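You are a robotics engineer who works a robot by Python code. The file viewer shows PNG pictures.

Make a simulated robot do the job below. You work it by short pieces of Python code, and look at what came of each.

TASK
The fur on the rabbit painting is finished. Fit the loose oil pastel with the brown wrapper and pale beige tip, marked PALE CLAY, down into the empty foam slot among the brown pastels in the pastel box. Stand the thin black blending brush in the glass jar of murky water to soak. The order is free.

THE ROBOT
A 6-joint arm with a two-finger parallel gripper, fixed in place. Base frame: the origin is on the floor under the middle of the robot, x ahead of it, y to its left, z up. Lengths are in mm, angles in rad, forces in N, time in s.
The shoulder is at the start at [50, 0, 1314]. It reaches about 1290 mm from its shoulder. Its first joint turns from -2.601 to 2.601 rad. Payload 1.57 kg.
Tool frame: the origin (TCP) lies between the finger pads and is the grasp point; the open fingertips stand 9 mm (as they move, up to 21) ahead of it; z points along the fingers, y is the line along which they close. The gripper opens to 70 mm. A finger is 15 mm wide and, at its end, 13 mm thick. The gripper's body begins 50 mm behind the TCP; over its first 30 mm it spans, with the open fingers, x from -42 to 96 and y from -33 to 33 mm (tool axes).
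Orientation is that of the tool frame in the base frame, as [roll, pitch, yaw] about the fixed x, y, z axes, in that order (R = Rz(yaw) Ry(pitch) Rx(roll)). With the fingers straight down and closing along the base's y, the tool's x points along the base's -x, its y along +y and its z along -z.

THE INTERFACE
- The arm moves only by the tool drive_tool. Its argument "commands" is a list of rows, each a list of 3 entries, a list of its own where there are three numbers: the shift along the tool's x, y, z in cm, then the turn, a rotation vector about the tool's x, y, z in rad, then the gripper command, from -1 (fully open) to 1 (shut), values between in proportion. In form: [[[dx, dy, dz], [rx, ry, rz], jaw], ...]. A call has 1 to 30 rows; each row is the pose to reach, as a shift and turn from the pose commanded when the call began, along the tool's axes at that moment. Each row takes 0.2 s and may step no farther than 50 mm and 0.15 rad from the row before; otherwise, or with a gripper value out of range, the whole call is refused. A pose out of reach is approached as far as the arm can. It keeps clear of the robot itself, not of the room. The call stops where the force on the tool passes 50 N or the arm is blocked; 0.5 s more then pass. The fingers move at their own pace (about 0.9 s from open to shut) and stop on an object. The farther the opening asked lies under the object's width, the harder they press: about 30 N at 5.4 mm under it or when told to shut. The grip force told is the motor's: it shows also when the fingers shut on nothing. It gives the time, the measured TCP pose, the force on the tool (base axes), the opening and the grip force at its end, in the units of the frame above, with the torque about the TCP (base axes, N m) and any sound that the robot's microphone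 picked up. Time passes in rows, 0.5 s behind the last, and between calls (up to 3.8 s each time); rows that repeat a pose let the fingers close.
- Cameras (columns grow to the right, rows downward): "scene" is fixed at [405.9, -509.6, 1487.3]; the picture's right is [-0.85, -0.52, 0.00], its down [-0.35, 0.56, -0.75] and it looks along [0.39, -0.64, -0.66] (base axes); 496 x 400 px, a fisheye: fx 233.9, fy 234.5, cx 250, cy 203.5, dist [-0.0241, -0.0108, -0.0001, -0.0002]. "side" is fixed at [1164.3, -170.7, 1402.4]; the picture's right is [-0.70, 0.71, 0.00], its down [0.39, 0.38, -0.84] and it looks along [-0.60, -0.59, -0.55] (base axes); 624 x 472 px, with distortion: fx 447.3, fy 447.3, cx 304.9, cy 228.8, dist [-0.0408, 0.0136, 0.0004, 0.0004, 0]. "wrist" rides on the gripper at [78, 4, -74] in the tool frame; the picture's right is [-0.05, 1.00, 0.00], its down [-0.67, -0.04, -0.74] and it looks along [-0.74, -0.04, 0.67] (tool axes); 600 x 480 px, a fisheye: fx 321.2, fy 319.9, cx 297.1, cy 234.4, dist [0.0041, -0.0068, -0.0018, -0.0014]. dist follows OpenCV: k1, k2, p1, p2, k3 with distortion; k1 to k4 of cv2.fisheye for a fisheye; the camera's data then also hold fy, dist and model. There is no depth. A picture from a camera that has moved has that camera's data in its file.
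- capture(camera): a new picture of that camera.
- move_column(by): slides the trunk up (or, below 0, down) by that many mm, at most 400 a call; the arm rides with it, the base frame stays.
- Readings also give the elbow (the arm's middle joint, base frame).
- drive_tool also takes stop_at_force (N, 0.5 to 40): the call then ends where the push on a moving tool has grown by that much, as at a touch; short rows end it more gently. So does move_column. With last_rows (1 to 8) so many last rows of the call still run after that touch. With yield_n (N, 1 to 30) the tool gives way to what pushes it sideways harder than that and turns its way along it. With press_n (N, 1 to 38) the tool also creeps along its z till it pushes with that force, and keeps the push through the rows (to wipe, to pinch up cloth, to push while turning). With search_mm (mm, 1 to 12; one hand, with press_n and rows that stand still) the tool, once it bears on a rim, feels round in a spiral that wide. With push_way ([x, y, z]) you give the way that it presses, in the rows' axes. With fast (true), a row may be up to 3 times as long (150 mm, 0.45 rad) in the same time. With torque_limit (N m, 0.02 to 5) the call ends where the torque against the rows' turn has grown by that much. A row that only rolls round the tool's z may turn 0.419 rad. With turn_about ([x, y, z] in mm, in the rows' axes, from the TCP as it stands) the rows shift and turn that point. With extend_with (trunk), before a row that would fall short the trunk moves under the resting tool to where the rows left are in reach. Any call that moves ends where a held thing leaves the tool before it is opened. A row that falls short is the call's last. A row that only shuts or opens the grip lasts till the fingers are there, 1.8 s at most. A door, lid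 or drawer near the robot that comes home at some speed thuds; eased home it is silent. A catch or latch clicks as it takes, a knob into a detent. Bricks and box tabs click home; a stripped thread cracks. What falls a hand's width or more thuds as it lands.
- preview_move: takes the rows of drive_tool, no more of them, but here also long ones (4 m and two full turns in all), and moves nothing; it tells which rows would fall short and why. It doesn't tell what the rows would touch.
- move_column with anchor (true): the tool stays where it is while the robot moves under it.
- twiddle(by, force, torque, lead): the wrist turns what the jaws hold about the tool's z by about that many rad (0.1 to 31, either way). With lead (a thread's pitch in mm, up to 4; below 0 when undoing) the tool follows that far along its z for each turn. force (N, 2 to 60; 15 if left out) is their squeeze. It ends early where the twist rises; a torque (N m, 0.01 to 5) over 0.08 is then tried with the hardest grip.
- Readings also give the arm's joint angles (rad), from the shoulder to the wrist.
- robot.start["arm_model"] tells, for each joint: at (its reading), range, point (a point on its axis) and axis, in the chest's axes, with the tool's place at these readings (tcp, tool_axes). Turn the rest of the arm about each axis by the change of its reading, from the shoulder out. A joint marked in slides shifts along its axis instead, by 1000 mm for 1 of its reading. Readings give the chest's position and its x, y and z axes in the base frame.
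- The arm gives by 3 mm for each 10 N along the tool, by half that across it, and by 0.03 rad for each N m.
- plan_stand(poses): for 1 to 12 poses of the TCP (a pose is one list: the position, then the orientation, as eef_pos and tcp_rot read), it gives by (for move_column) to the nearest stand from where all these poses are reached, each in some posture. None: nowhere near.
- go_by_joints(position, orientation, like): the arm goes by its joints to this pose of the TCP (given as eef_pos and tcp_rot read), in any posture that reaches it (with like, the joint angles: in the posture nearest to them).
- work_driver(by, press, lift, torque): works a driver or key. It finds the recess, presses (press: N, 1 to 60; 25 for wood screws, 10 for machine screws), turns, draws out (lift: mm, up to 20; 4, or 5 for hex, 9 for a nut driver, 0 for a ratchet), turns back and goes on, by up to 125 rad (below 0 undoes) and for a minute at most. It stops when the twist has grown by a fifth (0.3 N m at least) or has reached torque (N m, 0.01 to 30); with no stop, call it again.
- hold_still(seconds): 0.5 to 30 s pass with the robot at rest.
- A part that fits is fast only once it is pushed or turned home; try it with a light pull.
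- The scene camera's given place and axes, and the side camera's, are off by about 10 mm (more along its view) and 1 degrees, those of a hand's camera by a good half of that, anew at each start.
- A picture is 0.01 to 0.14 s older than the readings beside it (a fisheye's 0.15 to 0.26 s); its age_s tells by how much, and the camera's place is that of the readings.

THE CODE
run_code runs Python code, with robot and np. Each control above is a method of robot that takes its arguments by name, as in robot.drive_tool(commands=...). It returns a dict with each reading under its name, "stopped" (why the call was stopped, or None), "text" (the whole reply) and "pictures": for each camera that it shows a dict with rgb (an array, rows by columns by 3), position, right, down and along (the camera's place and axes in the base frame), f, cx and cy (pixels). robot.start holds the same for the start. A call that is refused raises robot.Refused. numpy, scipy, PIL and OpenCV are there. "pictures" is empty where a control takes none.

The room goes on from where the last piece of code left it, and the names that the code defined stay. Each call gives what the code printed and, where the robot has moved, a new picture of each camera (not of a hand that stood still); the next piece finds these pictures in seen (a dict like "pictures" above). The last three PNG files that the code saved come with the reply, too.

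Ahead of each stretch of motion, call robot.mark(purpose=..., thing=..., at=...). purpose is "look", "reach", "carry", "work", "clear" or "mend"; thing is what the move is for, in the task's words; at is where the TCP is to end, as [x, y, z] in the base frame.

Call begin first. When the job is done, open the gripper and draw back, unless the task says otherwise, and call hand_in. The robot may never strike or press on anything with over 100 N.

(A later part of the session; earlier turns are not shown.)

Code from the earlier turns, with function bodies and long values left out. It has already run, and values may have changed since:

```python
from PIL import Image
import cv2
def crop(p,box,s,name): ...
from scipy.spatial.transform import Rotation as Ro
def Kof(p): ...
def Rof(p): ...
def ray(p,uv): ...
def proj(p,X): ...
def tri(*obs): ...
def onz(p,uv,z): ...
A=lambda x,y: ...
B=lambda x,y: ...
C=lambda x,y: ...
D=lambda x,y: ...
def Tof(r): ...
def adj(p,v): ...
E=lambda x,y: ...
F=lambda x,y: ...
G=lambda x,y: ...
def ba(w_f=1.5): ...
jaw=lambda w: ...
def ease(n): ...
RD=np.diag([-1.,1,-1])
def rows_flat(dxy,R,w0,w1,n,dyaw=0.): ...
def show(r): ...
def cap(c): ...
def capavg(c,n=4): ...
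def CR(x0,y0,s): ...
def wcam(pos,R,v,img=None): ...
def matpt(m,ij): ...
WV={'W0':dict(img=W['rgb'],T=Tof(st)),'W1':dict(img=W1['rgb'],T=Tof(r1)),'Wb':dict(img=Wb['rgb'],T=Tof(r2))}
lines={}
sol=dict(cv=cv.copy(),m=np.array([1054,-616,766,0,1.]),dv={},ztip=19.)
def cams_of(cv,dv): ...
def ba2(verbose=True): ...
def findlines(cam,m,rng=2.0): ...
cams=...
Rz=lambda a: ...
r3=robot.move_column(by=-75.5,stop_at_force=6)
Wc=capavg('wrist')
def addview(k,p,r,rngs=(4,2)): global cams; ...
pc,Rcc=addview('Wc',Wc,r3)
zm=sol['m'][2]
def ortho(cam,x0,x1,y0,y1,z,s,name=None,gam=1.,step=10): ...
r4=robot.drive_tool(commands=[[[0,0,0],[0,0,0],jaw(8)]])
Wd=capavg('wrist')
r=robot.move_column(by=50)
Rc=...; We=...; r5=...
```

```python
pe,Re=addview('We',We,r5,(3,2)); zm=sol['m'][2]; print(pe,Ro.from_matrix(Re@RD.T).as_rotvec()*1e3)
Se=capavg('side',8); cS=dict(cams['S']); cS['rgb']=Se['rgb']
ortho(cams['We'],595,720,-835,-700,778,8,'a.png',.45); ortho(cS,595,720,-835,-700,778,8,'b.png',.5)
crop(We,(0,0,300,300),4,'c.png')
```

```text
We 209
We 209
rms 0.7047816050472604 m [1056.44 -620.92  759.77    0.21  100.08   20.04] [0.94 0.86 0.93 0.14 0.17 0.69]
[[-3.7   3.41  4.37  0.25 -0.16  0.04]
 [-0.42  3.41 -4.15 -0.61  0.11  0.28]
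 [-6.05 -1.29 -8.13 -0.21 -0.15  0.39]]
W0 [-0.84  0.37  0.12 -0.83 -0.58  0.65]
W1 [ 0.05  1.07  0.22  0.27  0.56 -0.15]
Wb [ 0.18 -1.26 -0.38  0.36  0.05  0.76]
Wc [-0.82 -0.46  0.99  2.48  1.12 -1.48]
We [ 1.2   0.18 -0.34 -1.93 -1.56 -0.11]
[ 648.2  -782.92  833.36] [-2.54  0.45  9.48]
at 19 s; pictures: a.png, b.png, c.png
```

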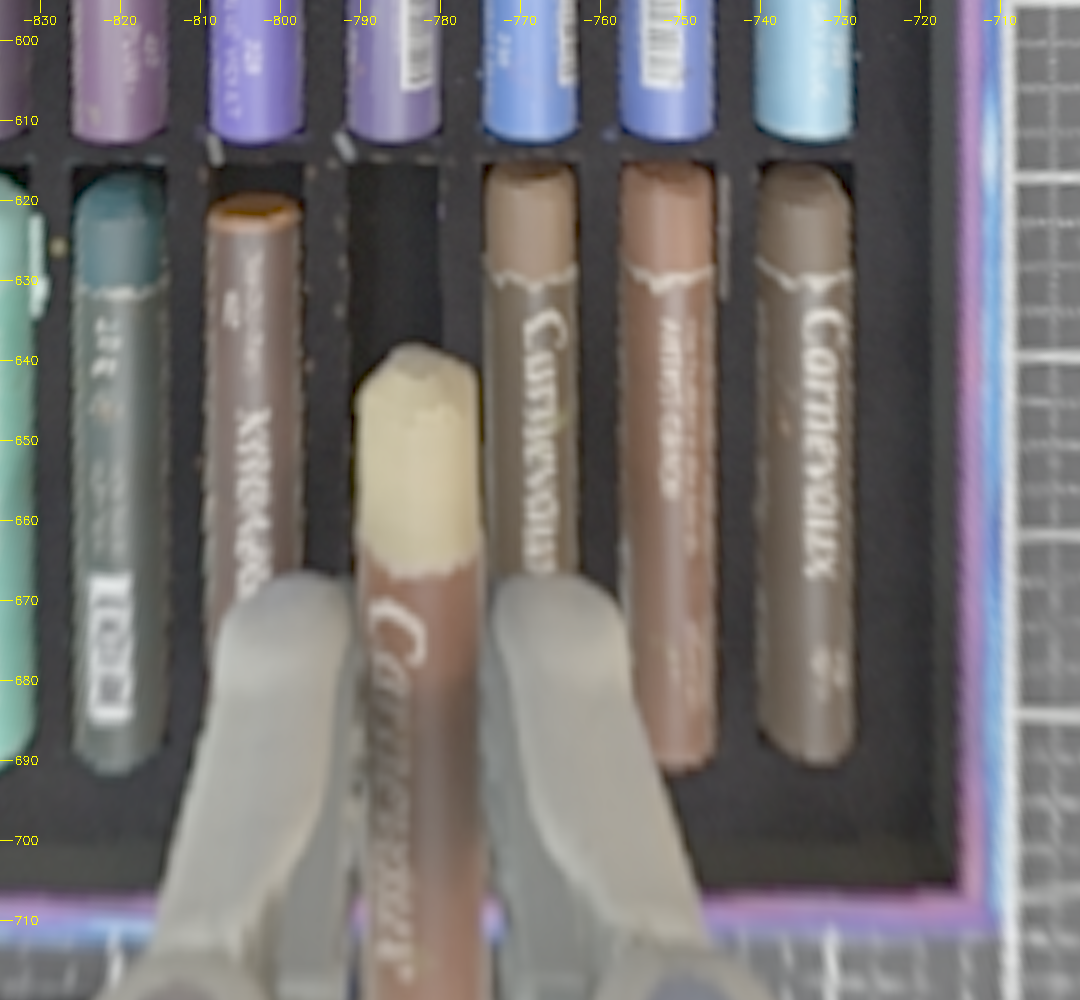

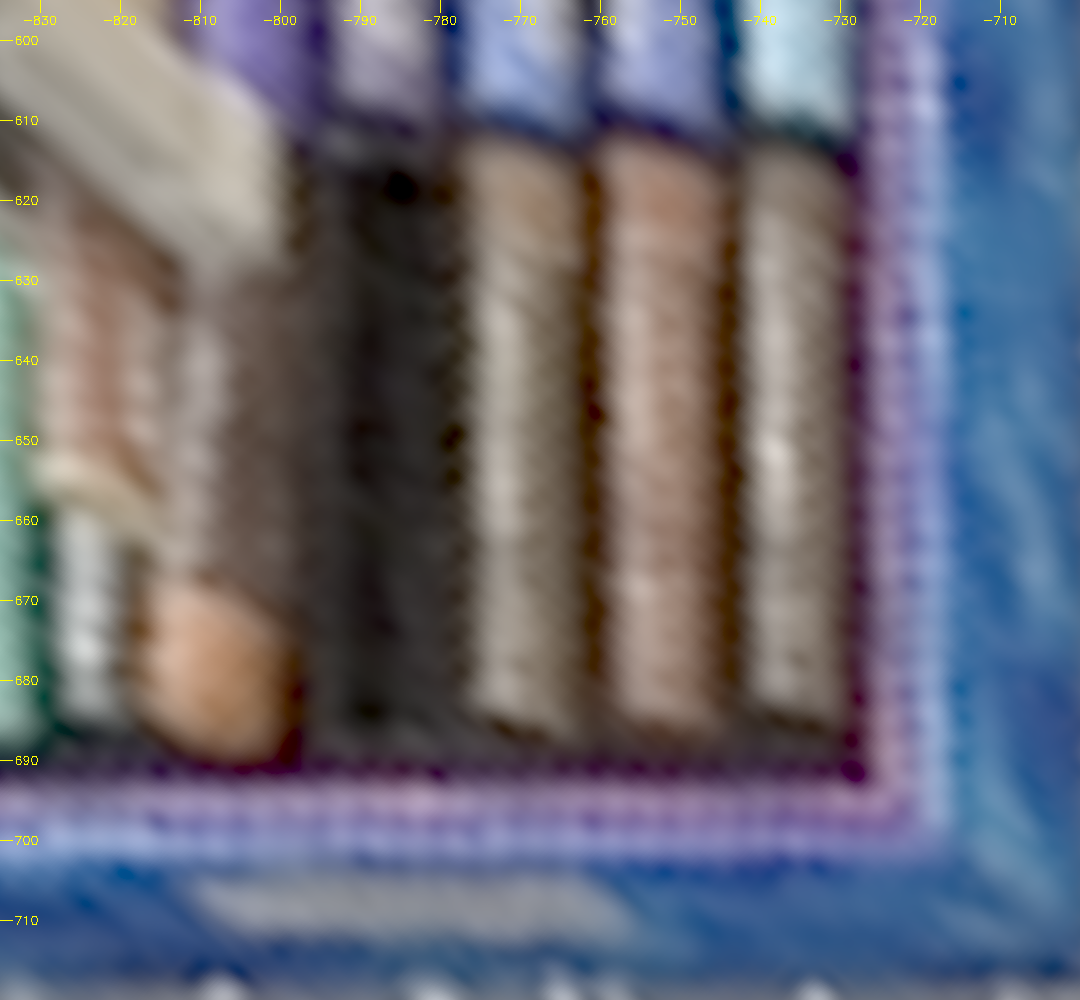

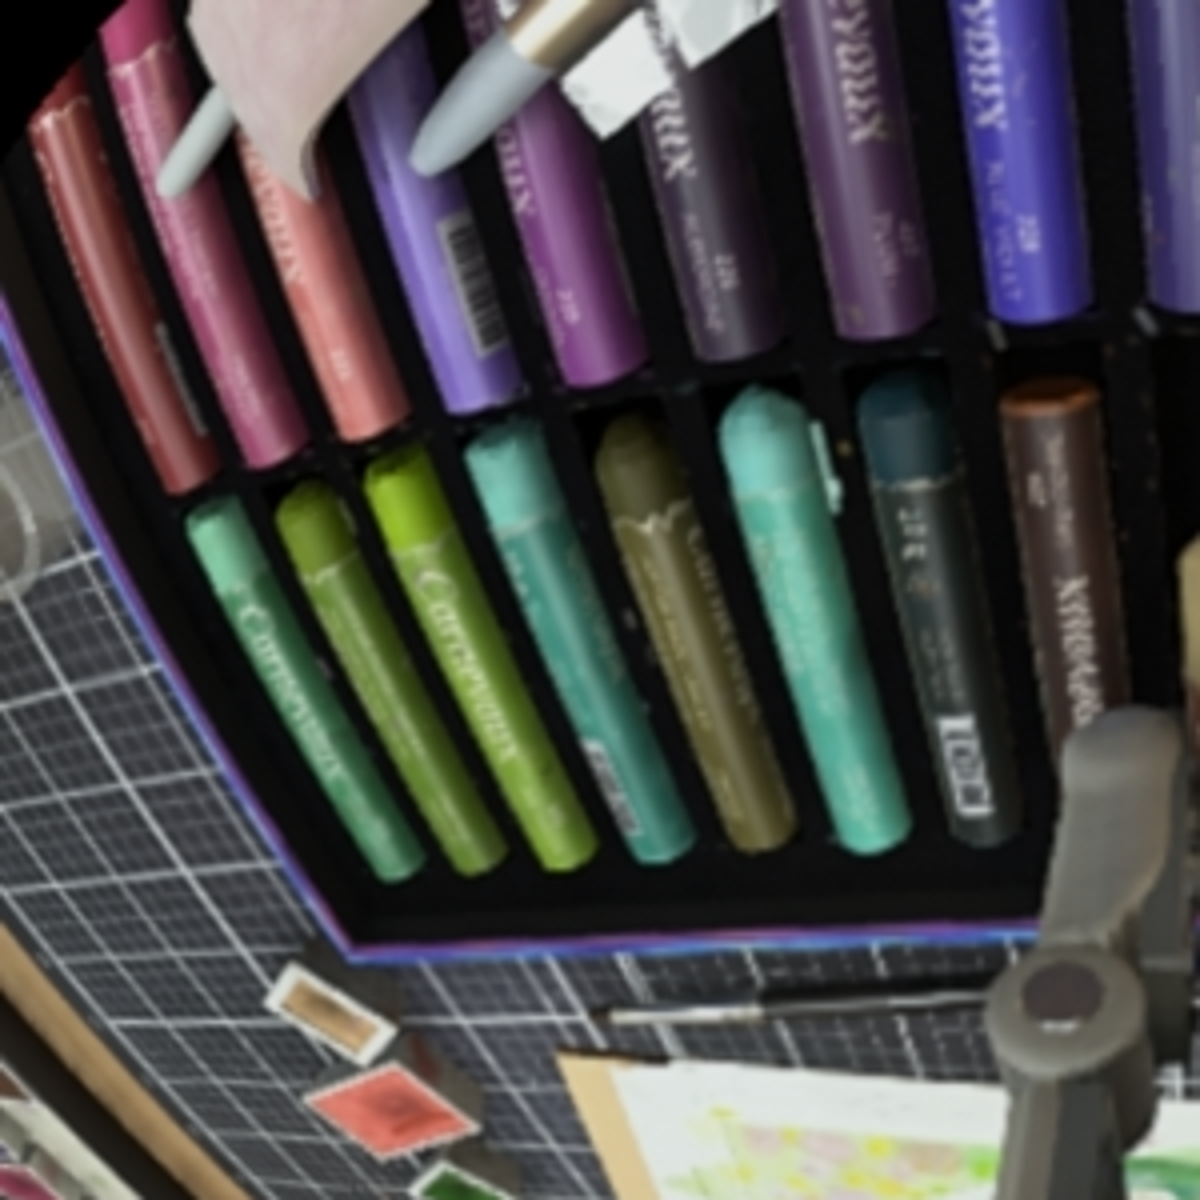

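```python
ortho(cams['We'],605,705,-812,-755,pe[2]-18,10,'a.png',.6,5)
ortho(cams['We'],675,700,-880,-720,778,9,'b.png',.35,5)
ct=wcam(np.zeros(3),np.eye(3),sol['cv'][2]); e_=CR(200,60,5)
print(cams['We']['position'])
print('butt top',onz(ct,e_(574,1035),12.5),'tipface',onz(ct,e_(540,360),18),onz(ct,e_(540,340),20))
for l,r_ in (((482,570),(635,565)),((520,1000),(627,995))):
    L,R_=onz(ct,e_(*l),18),onz(ct,e_(*r_),18); print((L+R_)/2,np.linalg.norm(L-R_))
print('nbr butt',onz(cams['We'],e_(835,735),783.5),onz(cams['We'],e_(978,727),783.5),onz(cams['We'],e_(232,758),783.5),onz(cams['We'],e_(90,768),783.5))
```

```text
[ 563.03 -784.71  911.86]
butt top [-40.86   0.01  12.5 ] tipface [29.53 -0.64 18.  ] [30.   -0.57 20.  ]
[11.37  0.06 18.  ] 11.51892660194286
[-42.09   0.14  18.  ] 10.646293765097289
nbr butt [ 685.62 -752.02  783.5 ] [ 684.84 -735.52  783.5 ] [ 686.06 -819.49  783.5 ] [ 686.62 -836.26  783.5 ]
at 19 s; pictures: a.png, b.png
```

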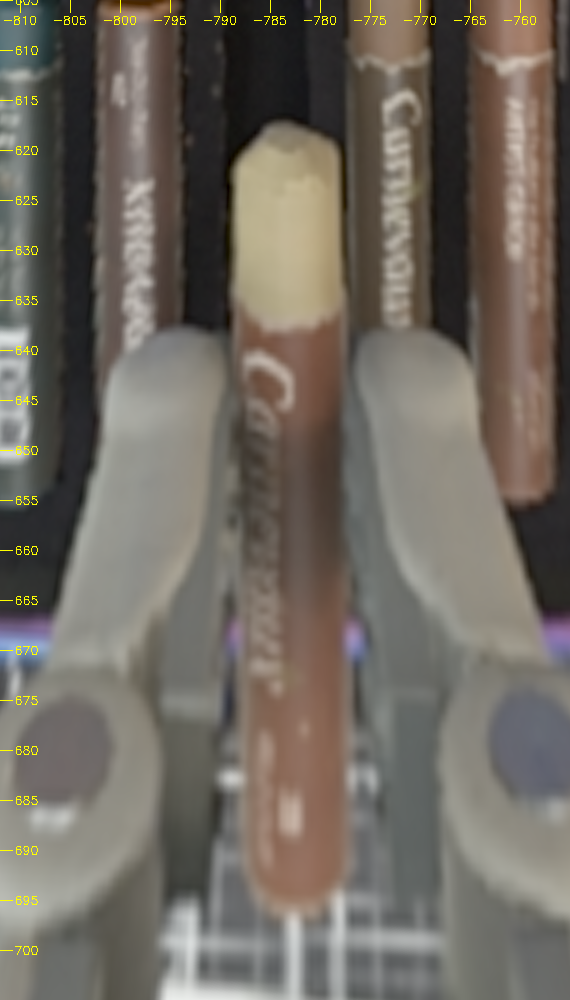

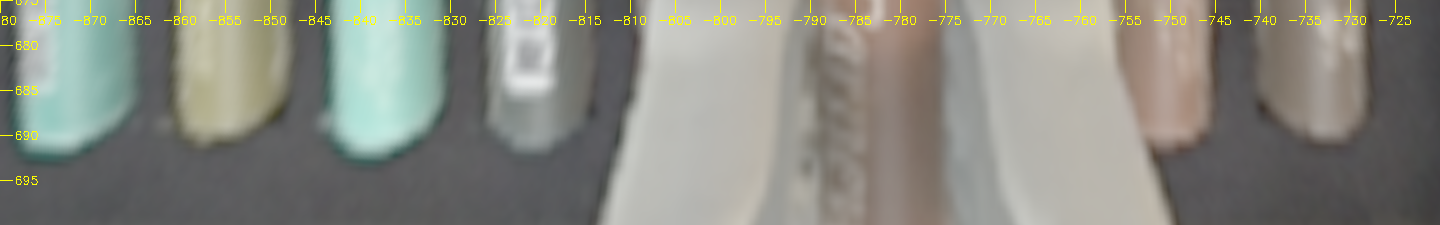

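```python
robot.mark(purpose='carry',thing='PALE CLAY oil pastel',at=[645.6,-785.4,806])
r=robot.drive_tool(commands=rows_flat((-2.6,-2.5),Rc,8,8,2,-0.005)); show(r); Rc=RD.copy()
r6=robot.move_column(by=-22,stop_at_force=3); show(r6)
Wf=capavg('wrist',8)
pf,Rf=addview('Wf',Wf,r6,(3,2)); print(pf,Ro.from_matrix(Rf@RD.T).as_rotvec()*1e3)
ortho(cams['Wf'],595,720,-835,-720,778,8,'a.png',.45)
Sf=capavg('side',8); crop(Sf,(235,225,325,305),11,'b.png')
```

```text
{'stopped': None, 't': 19.7, 'eef_pos': [645.1, -785.5, 834.8], 'tcp_rot': [-3.14, -0.001, -3.14], 'contact_force': [0.2, 0.2, -0.8], 'torque': [0.03, 0.0, -0.05], 'width': 10.9, 'grip_force': 17.7, 'joint angles': [0.922, 0.0, 0.251, 0.253, -0.003, -1.569, -0.923], 'chest position': [-0.0, -0.5, 1020.0], 'trunk travel left (down, up)': [-515.0, 455.0]}
{'stopped': None, 't': 21.6, 'eef_pos': [644.5, -784.5, 811.6], 'tcp_rot': [-3.138, -0.001, -3.14], 'contact_force': [0.0, 0.2, 0.3], 'torque': [-0.01, 0.01, -0.03], 'width': 10.9, 'grip_force': 17.0, 'joint angles': [0.922, 0.0, 0.251, 0.253, -0.003, -1.569, -0.923], 'chest position': [0.3, 1.6, 997.4], 'trunk travel left (down, up)': [-493.0, 477.0]}
Wf 187
Wf 187
rms 0.6928783055627923 m [1056.3  -621.    759.78    0.13  100.06   20.03] [0.93 0.77 0.85 0.12 0.15 0.68]
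[[-4.2   3.54  4.38  0.25 -0.1   0.07]
 [-0.44  3.55 -4.44 -0.63  0.14  0.33]
 [-5.95 -1.27 -8.13 -0.2  -0.21  0.45]]
W0 [-0.67  0.65  0.1  -0.8  -0.84  0.83]
W1 [ 0.01  1.07  0.2   0.22  0.57 -0.04]
Wb [ 0.08 -1.22 -0.4   0.19 -0.05  0.86]
Wc [-0.94 -0.42  0.98  2.32  0.96 -1.38]
We [ 0.95  0.63 -0.36 -2.08 -1.73  0.01]
Wf [ 0.16 -0.74  0.06  0.3   0.53 -0.66]
[ 644.66 -785.24  811.66] [-3.29  1.53  0.93]
at 22 s; pictures: scene, wrist, side, a.png, b.png
```

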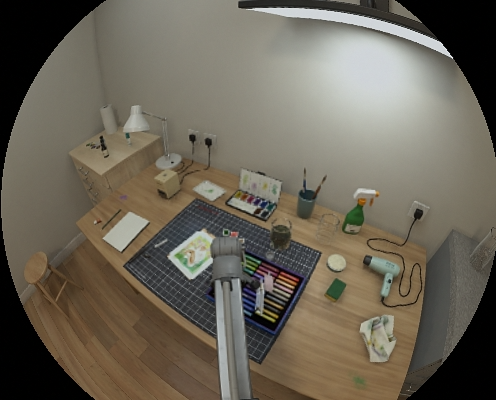

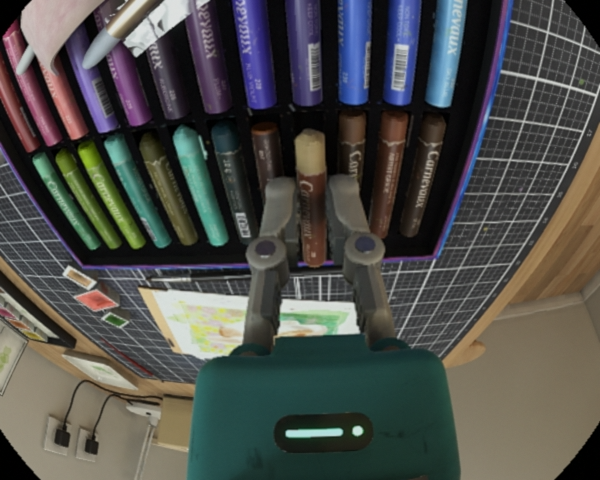

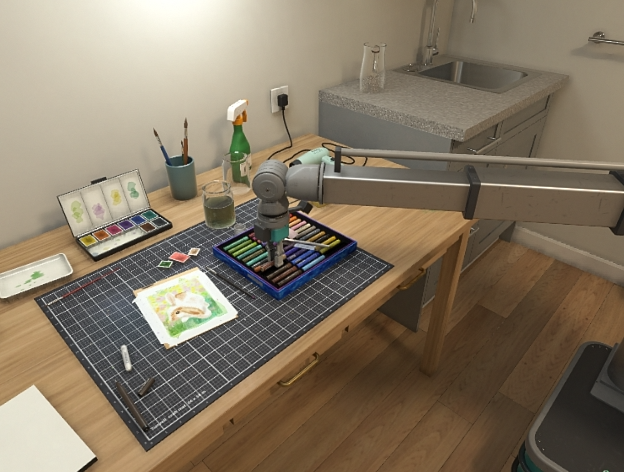

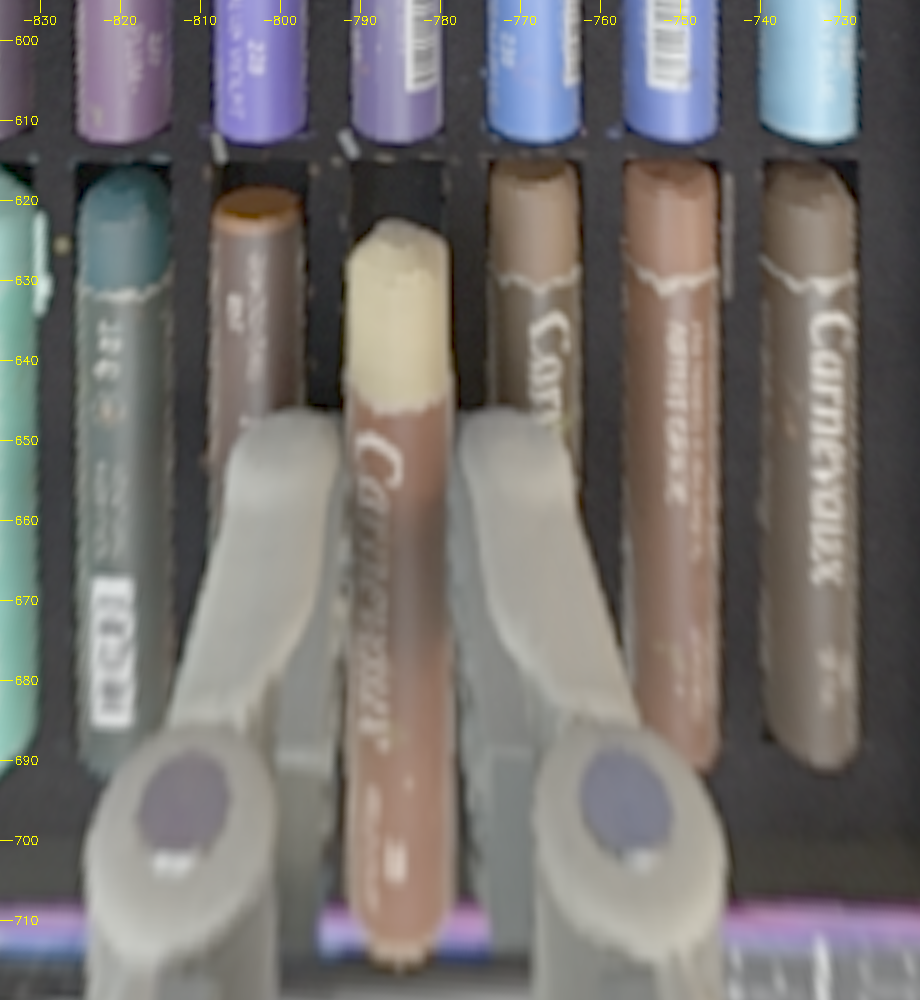

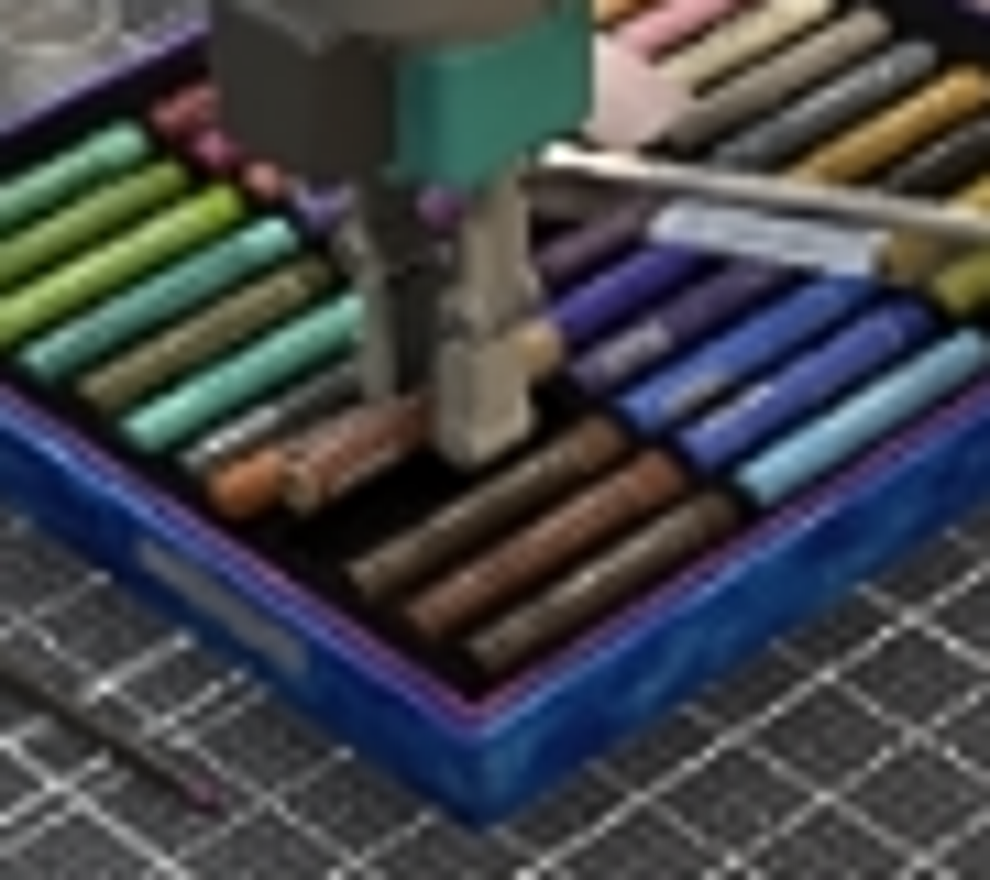

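```python
r=robot.drive_tool(commands=rows_flat((1.1,0),Rc,8,8,1)); show(r)
r7=robot.move_column(by=-7.5,stop_at_force=2); show(r7)
Wg=capavg('wrist',8)
pg,Rg=addview('Wg',Wg,r7,(3,2)); print(pg,Ro.from_matrix(Rg@RD.T).as_rotvec()*1e3)
ortho(cams['Wg'],595,720,-835,-720,778,8,'a.png',.45)
Sf=capavg('side',8); crop(Sf,(235,225,325,305),11,'b.png')
```

```text
{'stopped': None, 't': 22.0, 'eef_pos': [645.9, -784.8, 811.3], 'tcp_rot': [-3.14, -0.001, -3.14], 'contact_force': [0.6, 0.4, -0.9], 'torque': [0.03, 0.04, -0.01], 'width': 10.9, 'grip_force': 17.0, 'joint angles': [0.922, 0.0, 0.251, 0.253, -0.003, -1.569, -0.922], 'chest position': [0.4, 1.5, 997.5], 'trunk travel left (down, up)': [-493.0, 477.0]}
{'stopped': 'the force on the tool changed by as much as was asked; the commanded pose is now the measured one', 't': 23.0, 'eef_pos': [645.0, -785.5, 808.8], 'tcp_rot': [-3.138, -0.001, -3.14], 'contact_force': [-0.7, 0.1, -0.1], 'torque': [-0.01, -0.02, -0.01], 'width': 10.9, 'grip_force': 16.4, 'joint angles': [0.922, 0.0, 0.251, 0.253, -0.003, -1.569, -0.923], 'chest position': [-0.4, -1.0, 994.8], 'trunk travel left (down, up)': [-490.0, 480.0]}
Wg 182
Wg 176
rms 0.7005336468051663 m [1056.32 -621.25  759.81    0.13  100.11   20.03] [0.92 0.84 0.83 0.13 0.14 0.69]
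[[-4.29  3.29  4.16  0.25 -0.1   0.08]
 [-0.34  3.5  -4.65 -0.62  0.15  0.33]
 [-5.9  -1.32 -8.09 -0.22 -0.23  0.43]]
W0 [-0.86  0.57  0.17 -0.63 -0.54  0.78]
W1 [-0.07  0.96  0.29  0.27  0.82 -0.16]
Wb [-0.   -1.48 -0.27  0.6   0.23  0.83]
Wc [-1.02 -0.68  1.09  2.79  1.31 -1.39]
We [ 0.7   0.32 -0.22 -1.61 -1.39 -0.01]
Wf [-0.08 -1.05  0.19  0.78  0.85 -0.69]
Wg [ 0.9   0.65 -0.83 -1.82 -2.    0.24]
[ 645.9  -784.85  807.97] [-5.41 -1.    1.83]
at 23 s; pictures: scene, wrist, side, a.png, b.png
```

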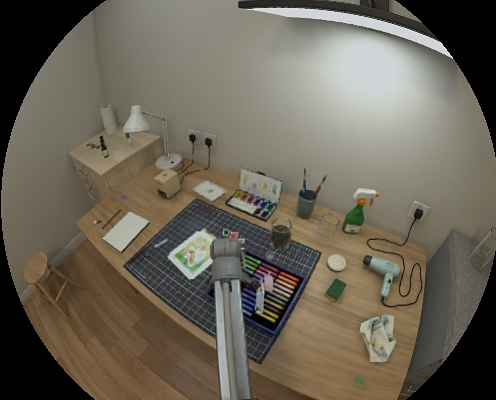

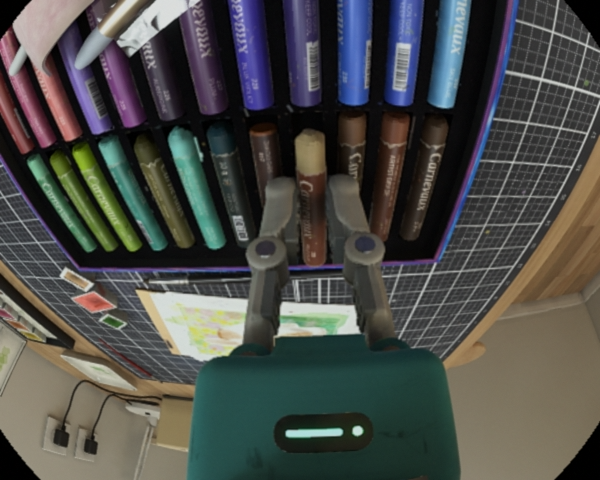

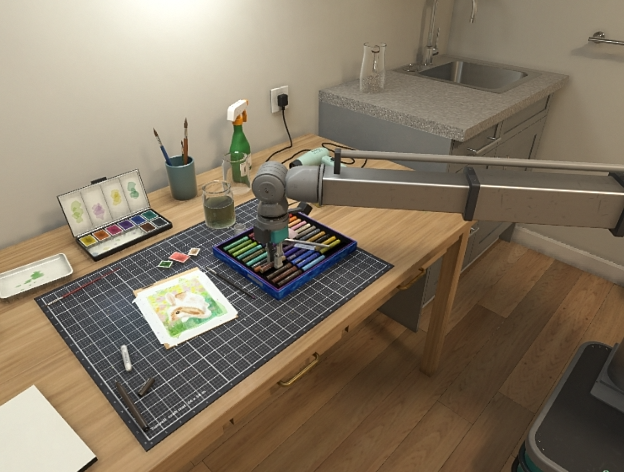

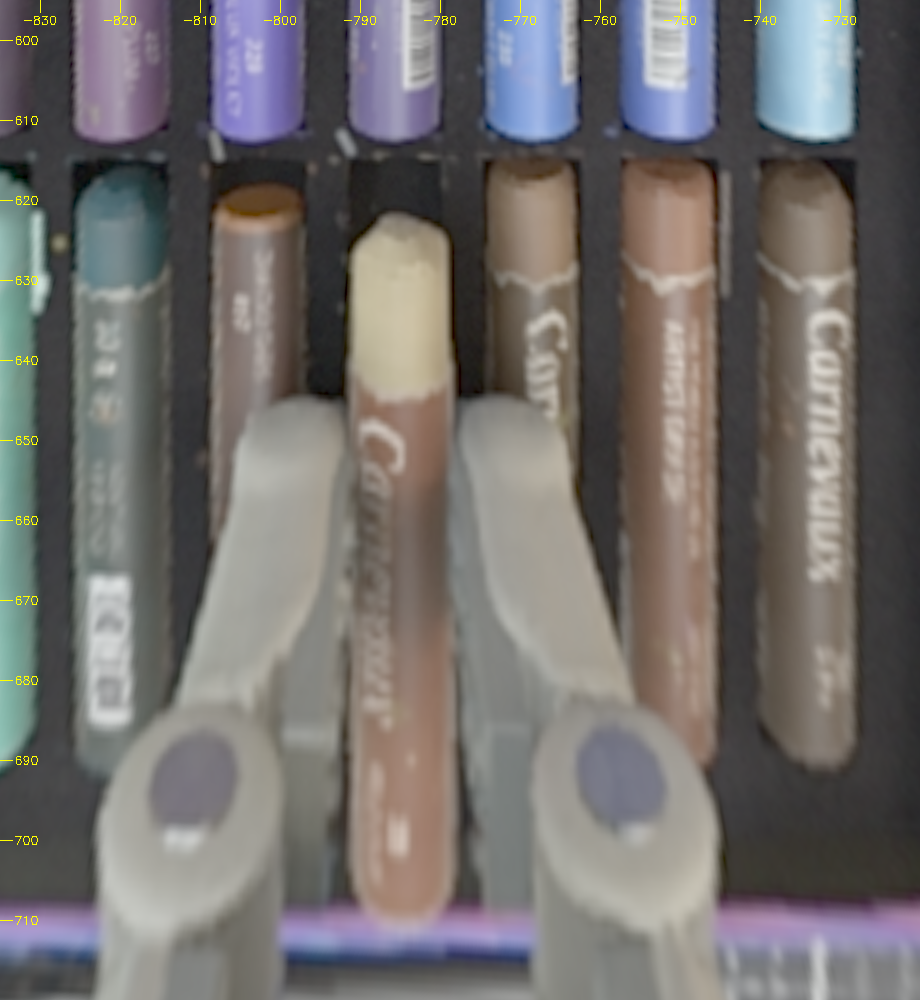

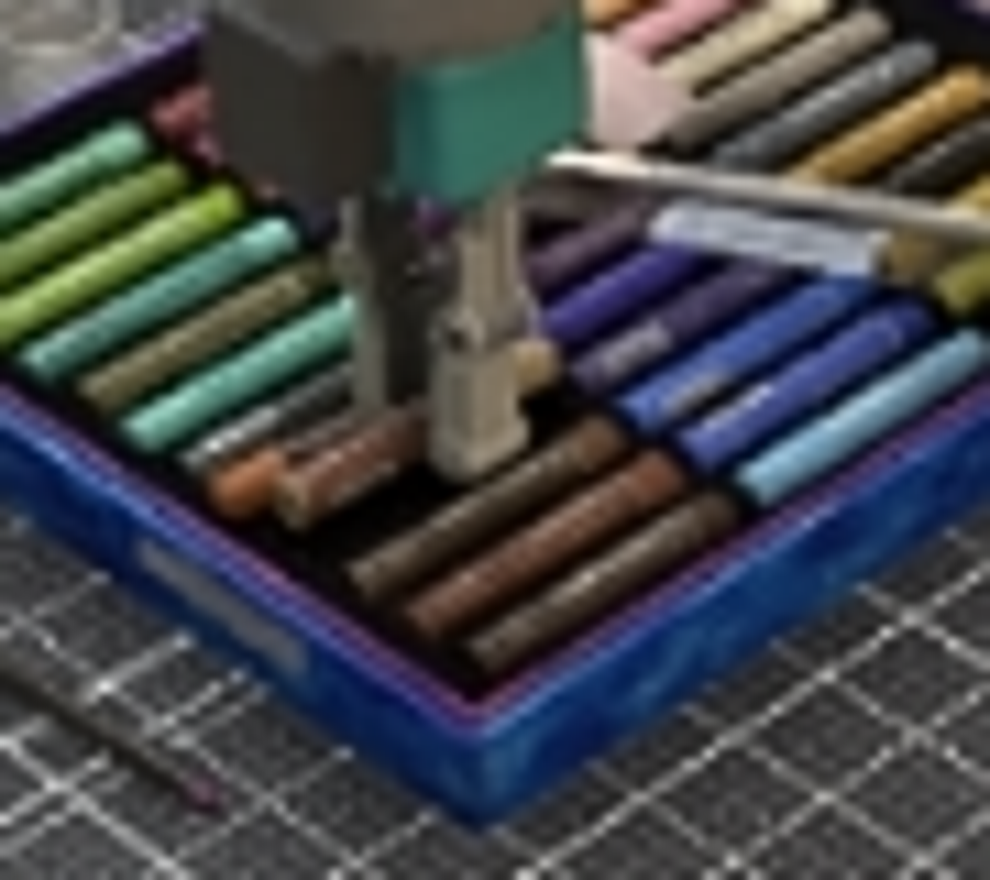

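```python
r8=robot.drive_tool(commands=[[[0,0,0],[0,0,0],jaw(16)]]); show(r8); print(r8['text'])
Wh=capavg('wrist',8); cH=dict(cams['Wg']); cH['rgb']=Wh['rgb']
ortho(cH,595,720,-835,-720,778,8,'a.png',.45)
Sf=capavg('side',8); crop(Sf,(235,225,325,305),11,'b.png')
```

```text
{'stopped': None, 't': 23.6, 'eef_pos': [645.0, -785.0, 809.1], 'tcp_rot': [-3.138, 0.0, -3.14], 'contact_force': [-1.1, 0.6, 1.6], 'torque': [-0.04, -0.01, 0.01], 'width': 15.6, 'grip_force': 0.0, 'joint angles': [0.922, 0.0, 0.251, 0.253, -0.003, -1.569, -0.923], 'chest position': [-0.6, -0.8, 994.9], 'trunk travel left (down, up)': [-490.0, 480.0]}
t: 23.6
eef_pos: [645.0, -785.0, 809.1]
tcp_rot: [-3.138, 0.0, -3.14]
contact_force: [-1.1, 0.6, 1.6]
mean force: [0.04, 0.46, 1.52]
torque: [-0.04, -0.01, 0.01]
width: 15.6
grip_force: 0.0
joint angles: [0.922, 0.0, 0.251, 0.253, -0.003, -1.569, -0.923]
elbow: [583.7, -704.1, 994.1]
joints allow a turn about the tool's z of: [3.84, -2.094]
trunk travel left (down, up): [-490.0, 480.0]
chest position: [-0.6, -0.8, 994.9]
chest axes: [[1.0, 0.0, 0.0001], [0.0, 1.0, -0.0002], [-0.0001, 0.0002, 1.0]]
at 24 s; pictures: scene, wrist, side, a.png, b.png
```

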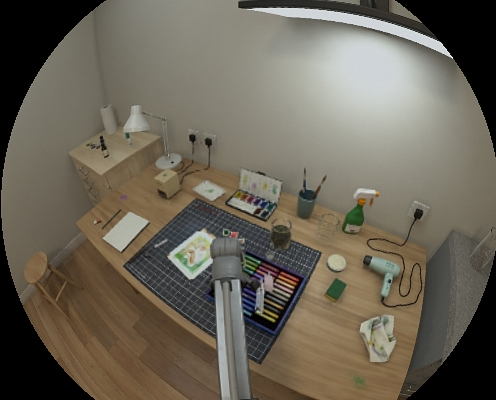

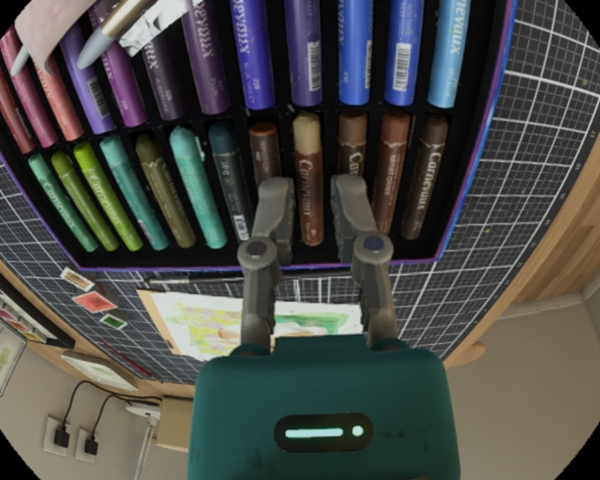

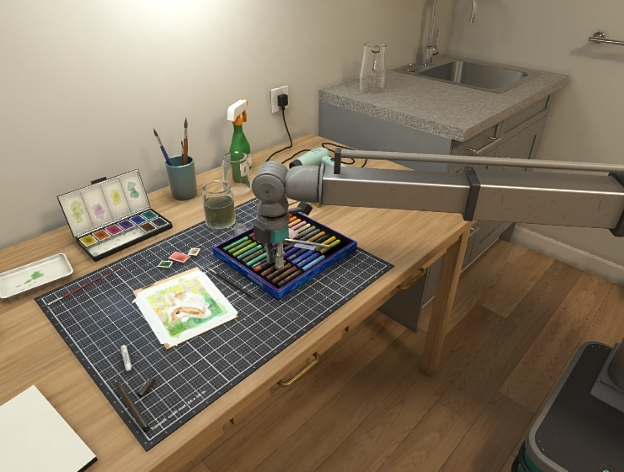

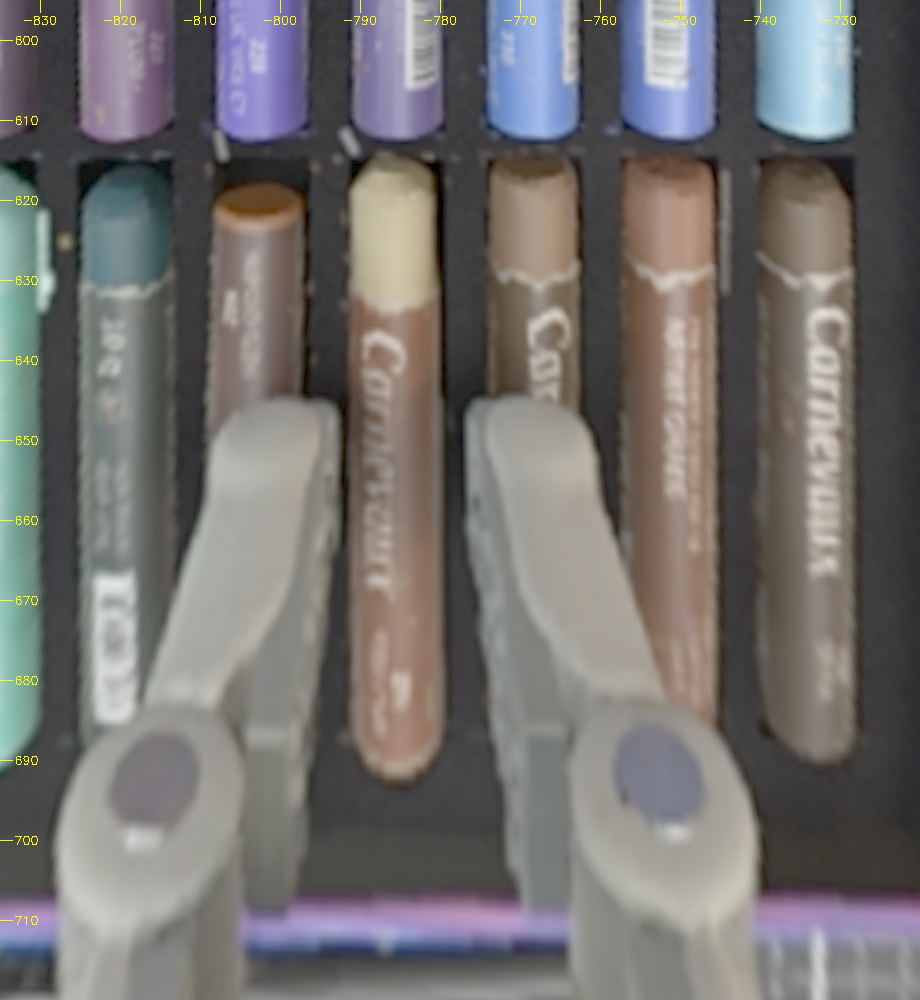

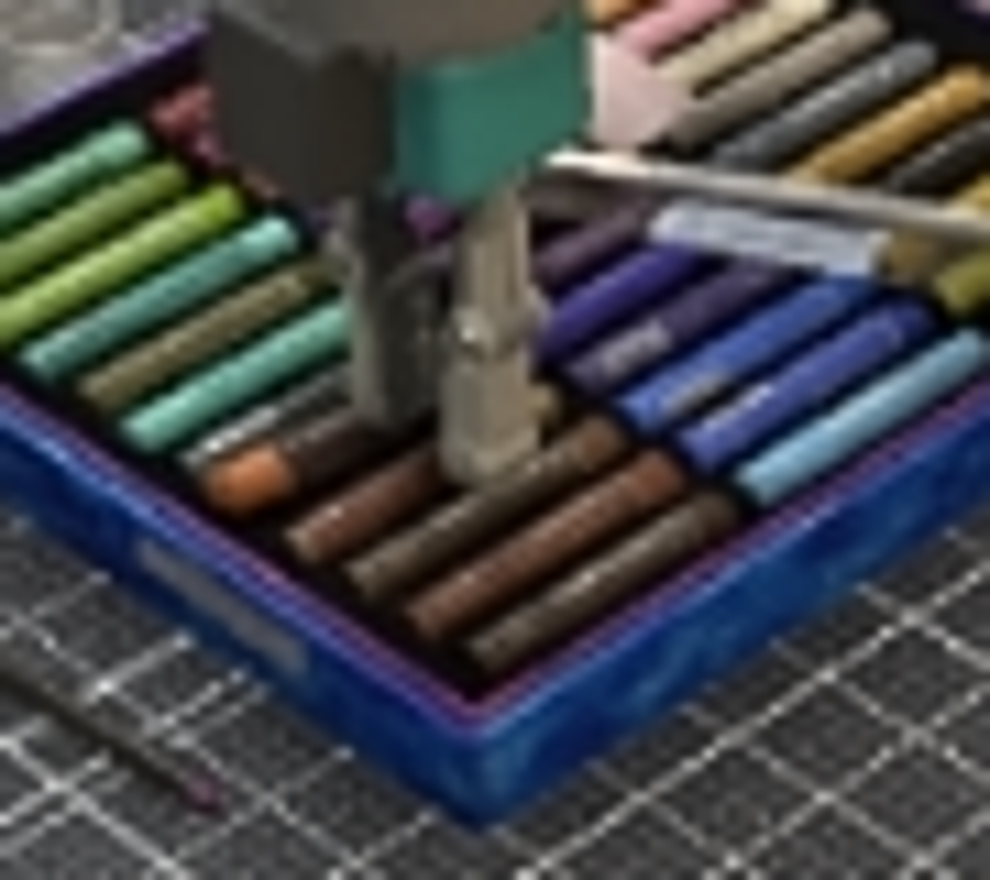

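```python
robot.mark(purpose='clear',thing='PALE CLAY oil pastel',at=[645.5,-785,838])
r9=robot.move_column(by=30); show(r9)
Wi=capavg('wrist',8)
pi_,Ri=addview('Wi',Wi,r9,(3,2)); print(pi_,Ro.from_matrix(Ri@RD.T).as_rotvec()*1e3)
ortho(cams['Wi'],595,720,-835,-720,778,8,'a.png',.45)
Si=capavg('side',12); crop(Si,(235,225,325,305),11,'b.png')
cS=dict(cams['S']); cS['rgb']=Si['rgb']; ortho(cS,595,720,-835,-720,779,8,'c.png',.55);
```

```text
{'stopped': None, 't': 24.5, 'eef_pos': [646.1, -783.6, 840.3], 'tcp_rot': [-3.138, -0.001, -3.14], 'contact_force': [-0.7, -0.6, 0.3], 'torque': [0.01, -0.01, 0.0], 'width': 15.6, 'grip_force': 0.0, 'joint angles': [0.922, 0.0, 0.251, 0.253, -0.003, -1.569, -0.922], 'chest position': [0.3, 1.1, 1024.7], 'trunk travel left (down, up)': [-520.0, 450.0]}
Wi 93
Wi 124
rms 0.7458498887271817 m [1056.19 -621.07  760.11    0.16  100.04   20.04] [0.92 0.79 0.82 0.12 0.14 0.69]
[[-4.09  3.25  4.57  0.25 -0.12  0.06]
 [-0.45  3.47 -4.3  -0.62  0.13  0.32]
 [-5.95 -1.28 -8.09 -0.2  -0.2   0.44]]
W0 [-0.7   0.44  0.18 -1.02 -0.84  1.03]
W1 [-0.02  1.05  0.3   0.01  0.58  0.14]
Wb [ 0.02 -1.33 -0.12  0.15 -0.06  1.09]
Wc [-1.02 -0.52  1.3   2.36  0.96 -1.13]
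We [ 1.01  0.46 -0.06 -2.04 -1.77  0.26]
Wf [ 0.23 -0.91  0.37  0.35  0.48 -0.42]
Wg [ 1.22  0.79 -0.64 -2.25 -2.37  0.51]
Wi [-0.92 -0.19 -1.03  4.64  2.66 -2.65]
[ 645.18 -783.79  839.27] [ 1.05  3.65 -1.05]
at 24 s; pictures: scene, wrist, side, a.png, b.png, c.png
```

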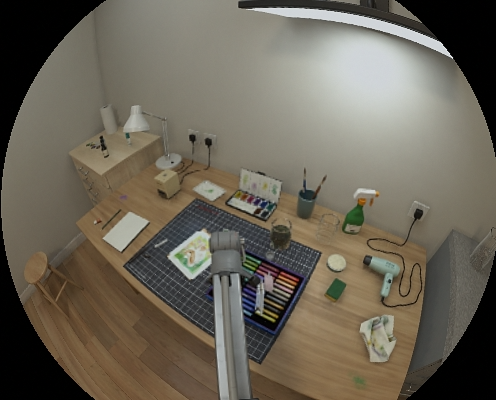

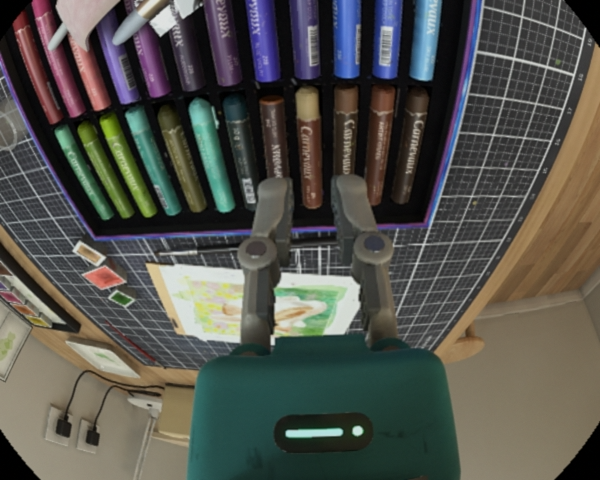

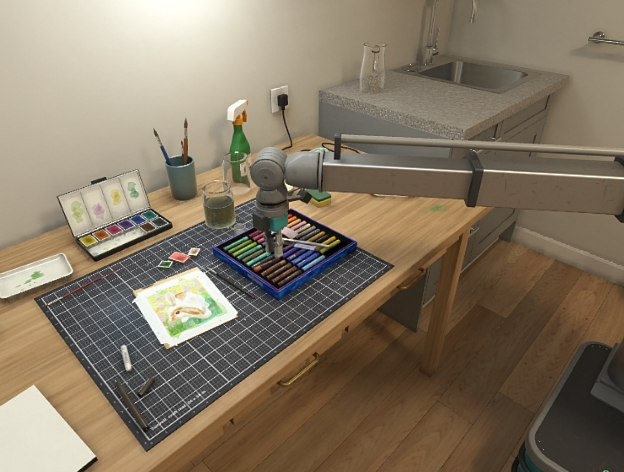

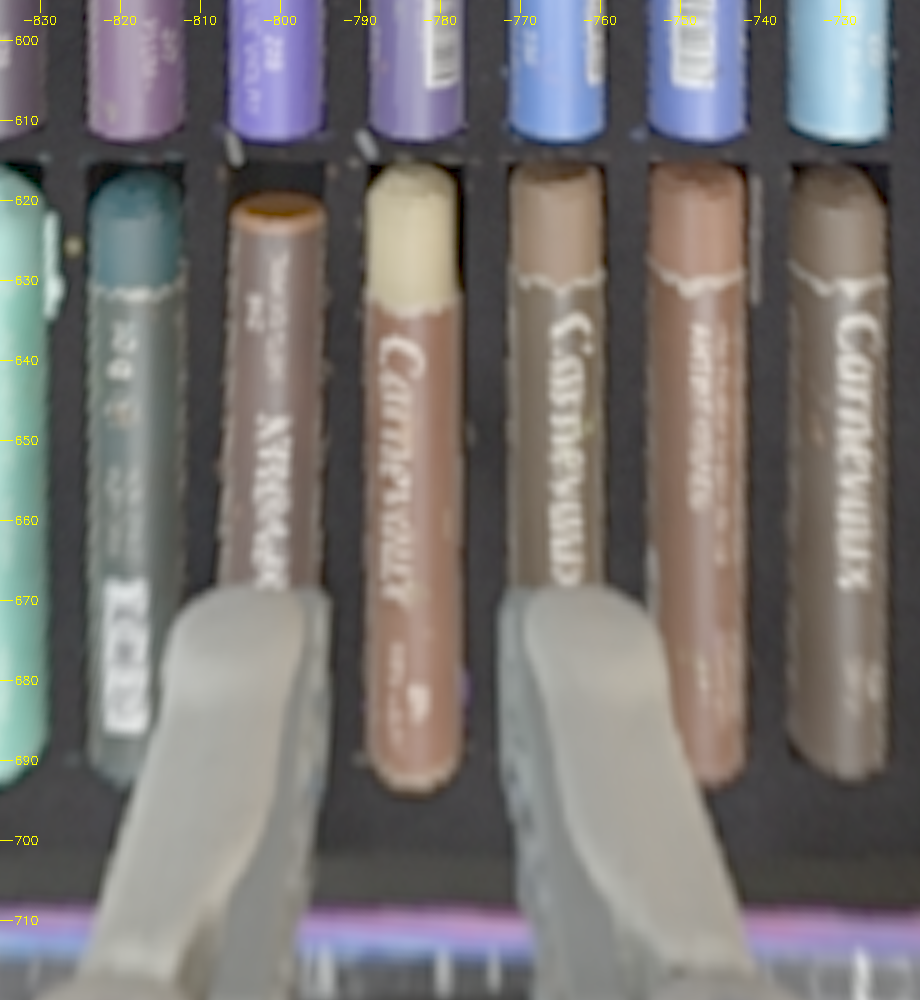

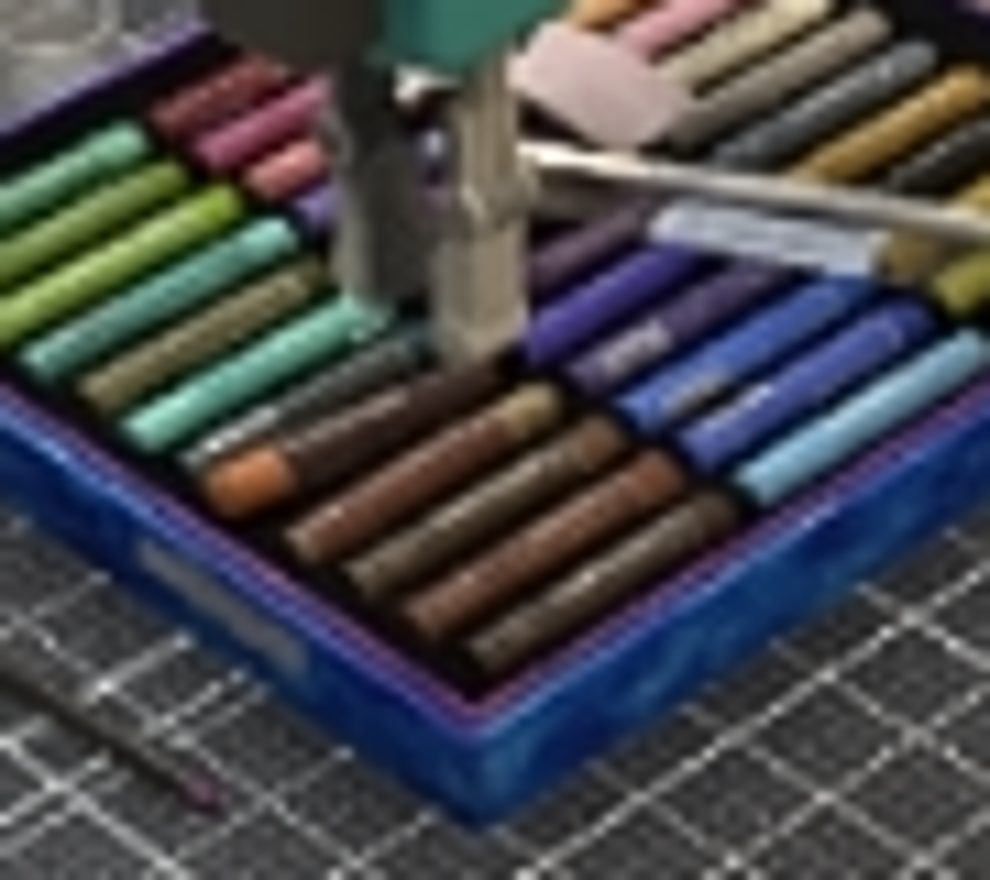

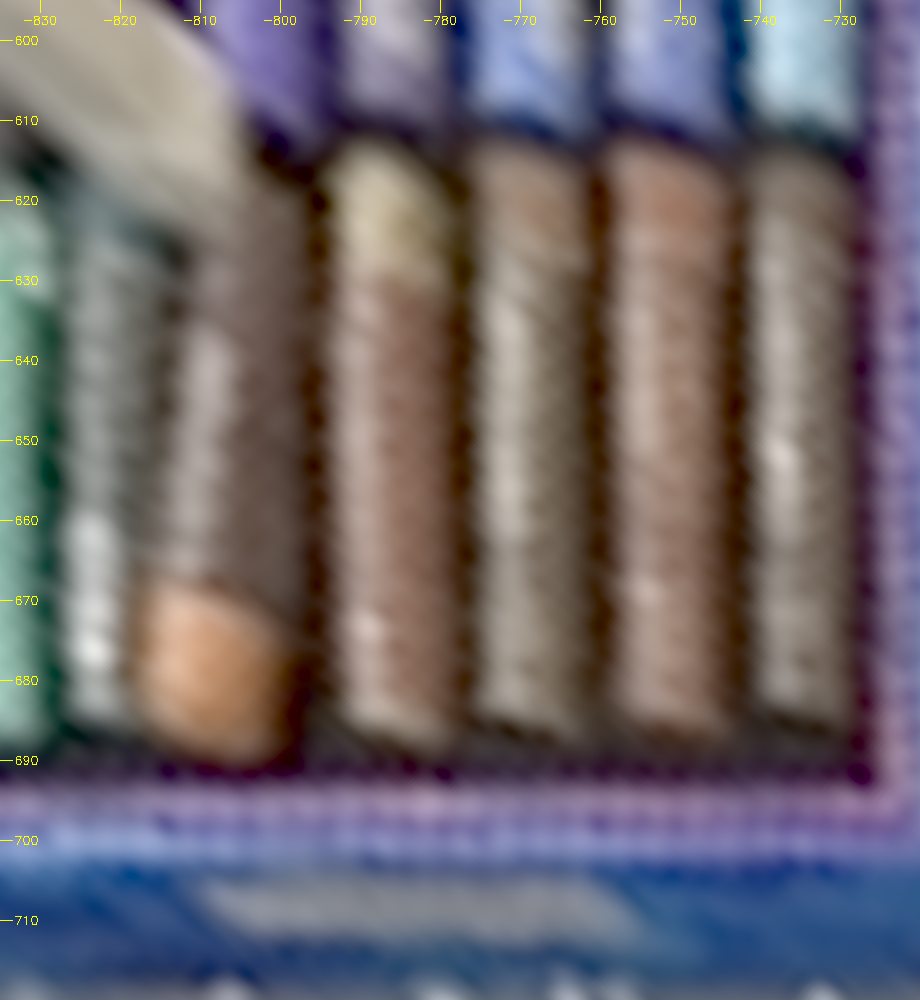

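```python
del WV['Wi'],lines['Wi']; cams=ba2(False); zm=sol['m'][2]; print(zm)
cS=dict(cams['S']); cS['rgb']=Si['rgb']
Ci=capavg('scene',12); cC=dict(cams['C']); cC['rgb']=Ci['rgb']
im=np.vstack([ortho(c,695,775,-930,-720,zm+2.5,5,None,.7,20) for c in (cS,cams['W0'],cams['We'])]); Image.fromarray(im).save('a.png')
crop(cS,(180,160,260,240),12,'b.png'); crop(cC,(252,205,312,265),16,'c.png')
```

```text
759.8144926305613
at 24 s; pictures: a.png, b.png, c.png
```

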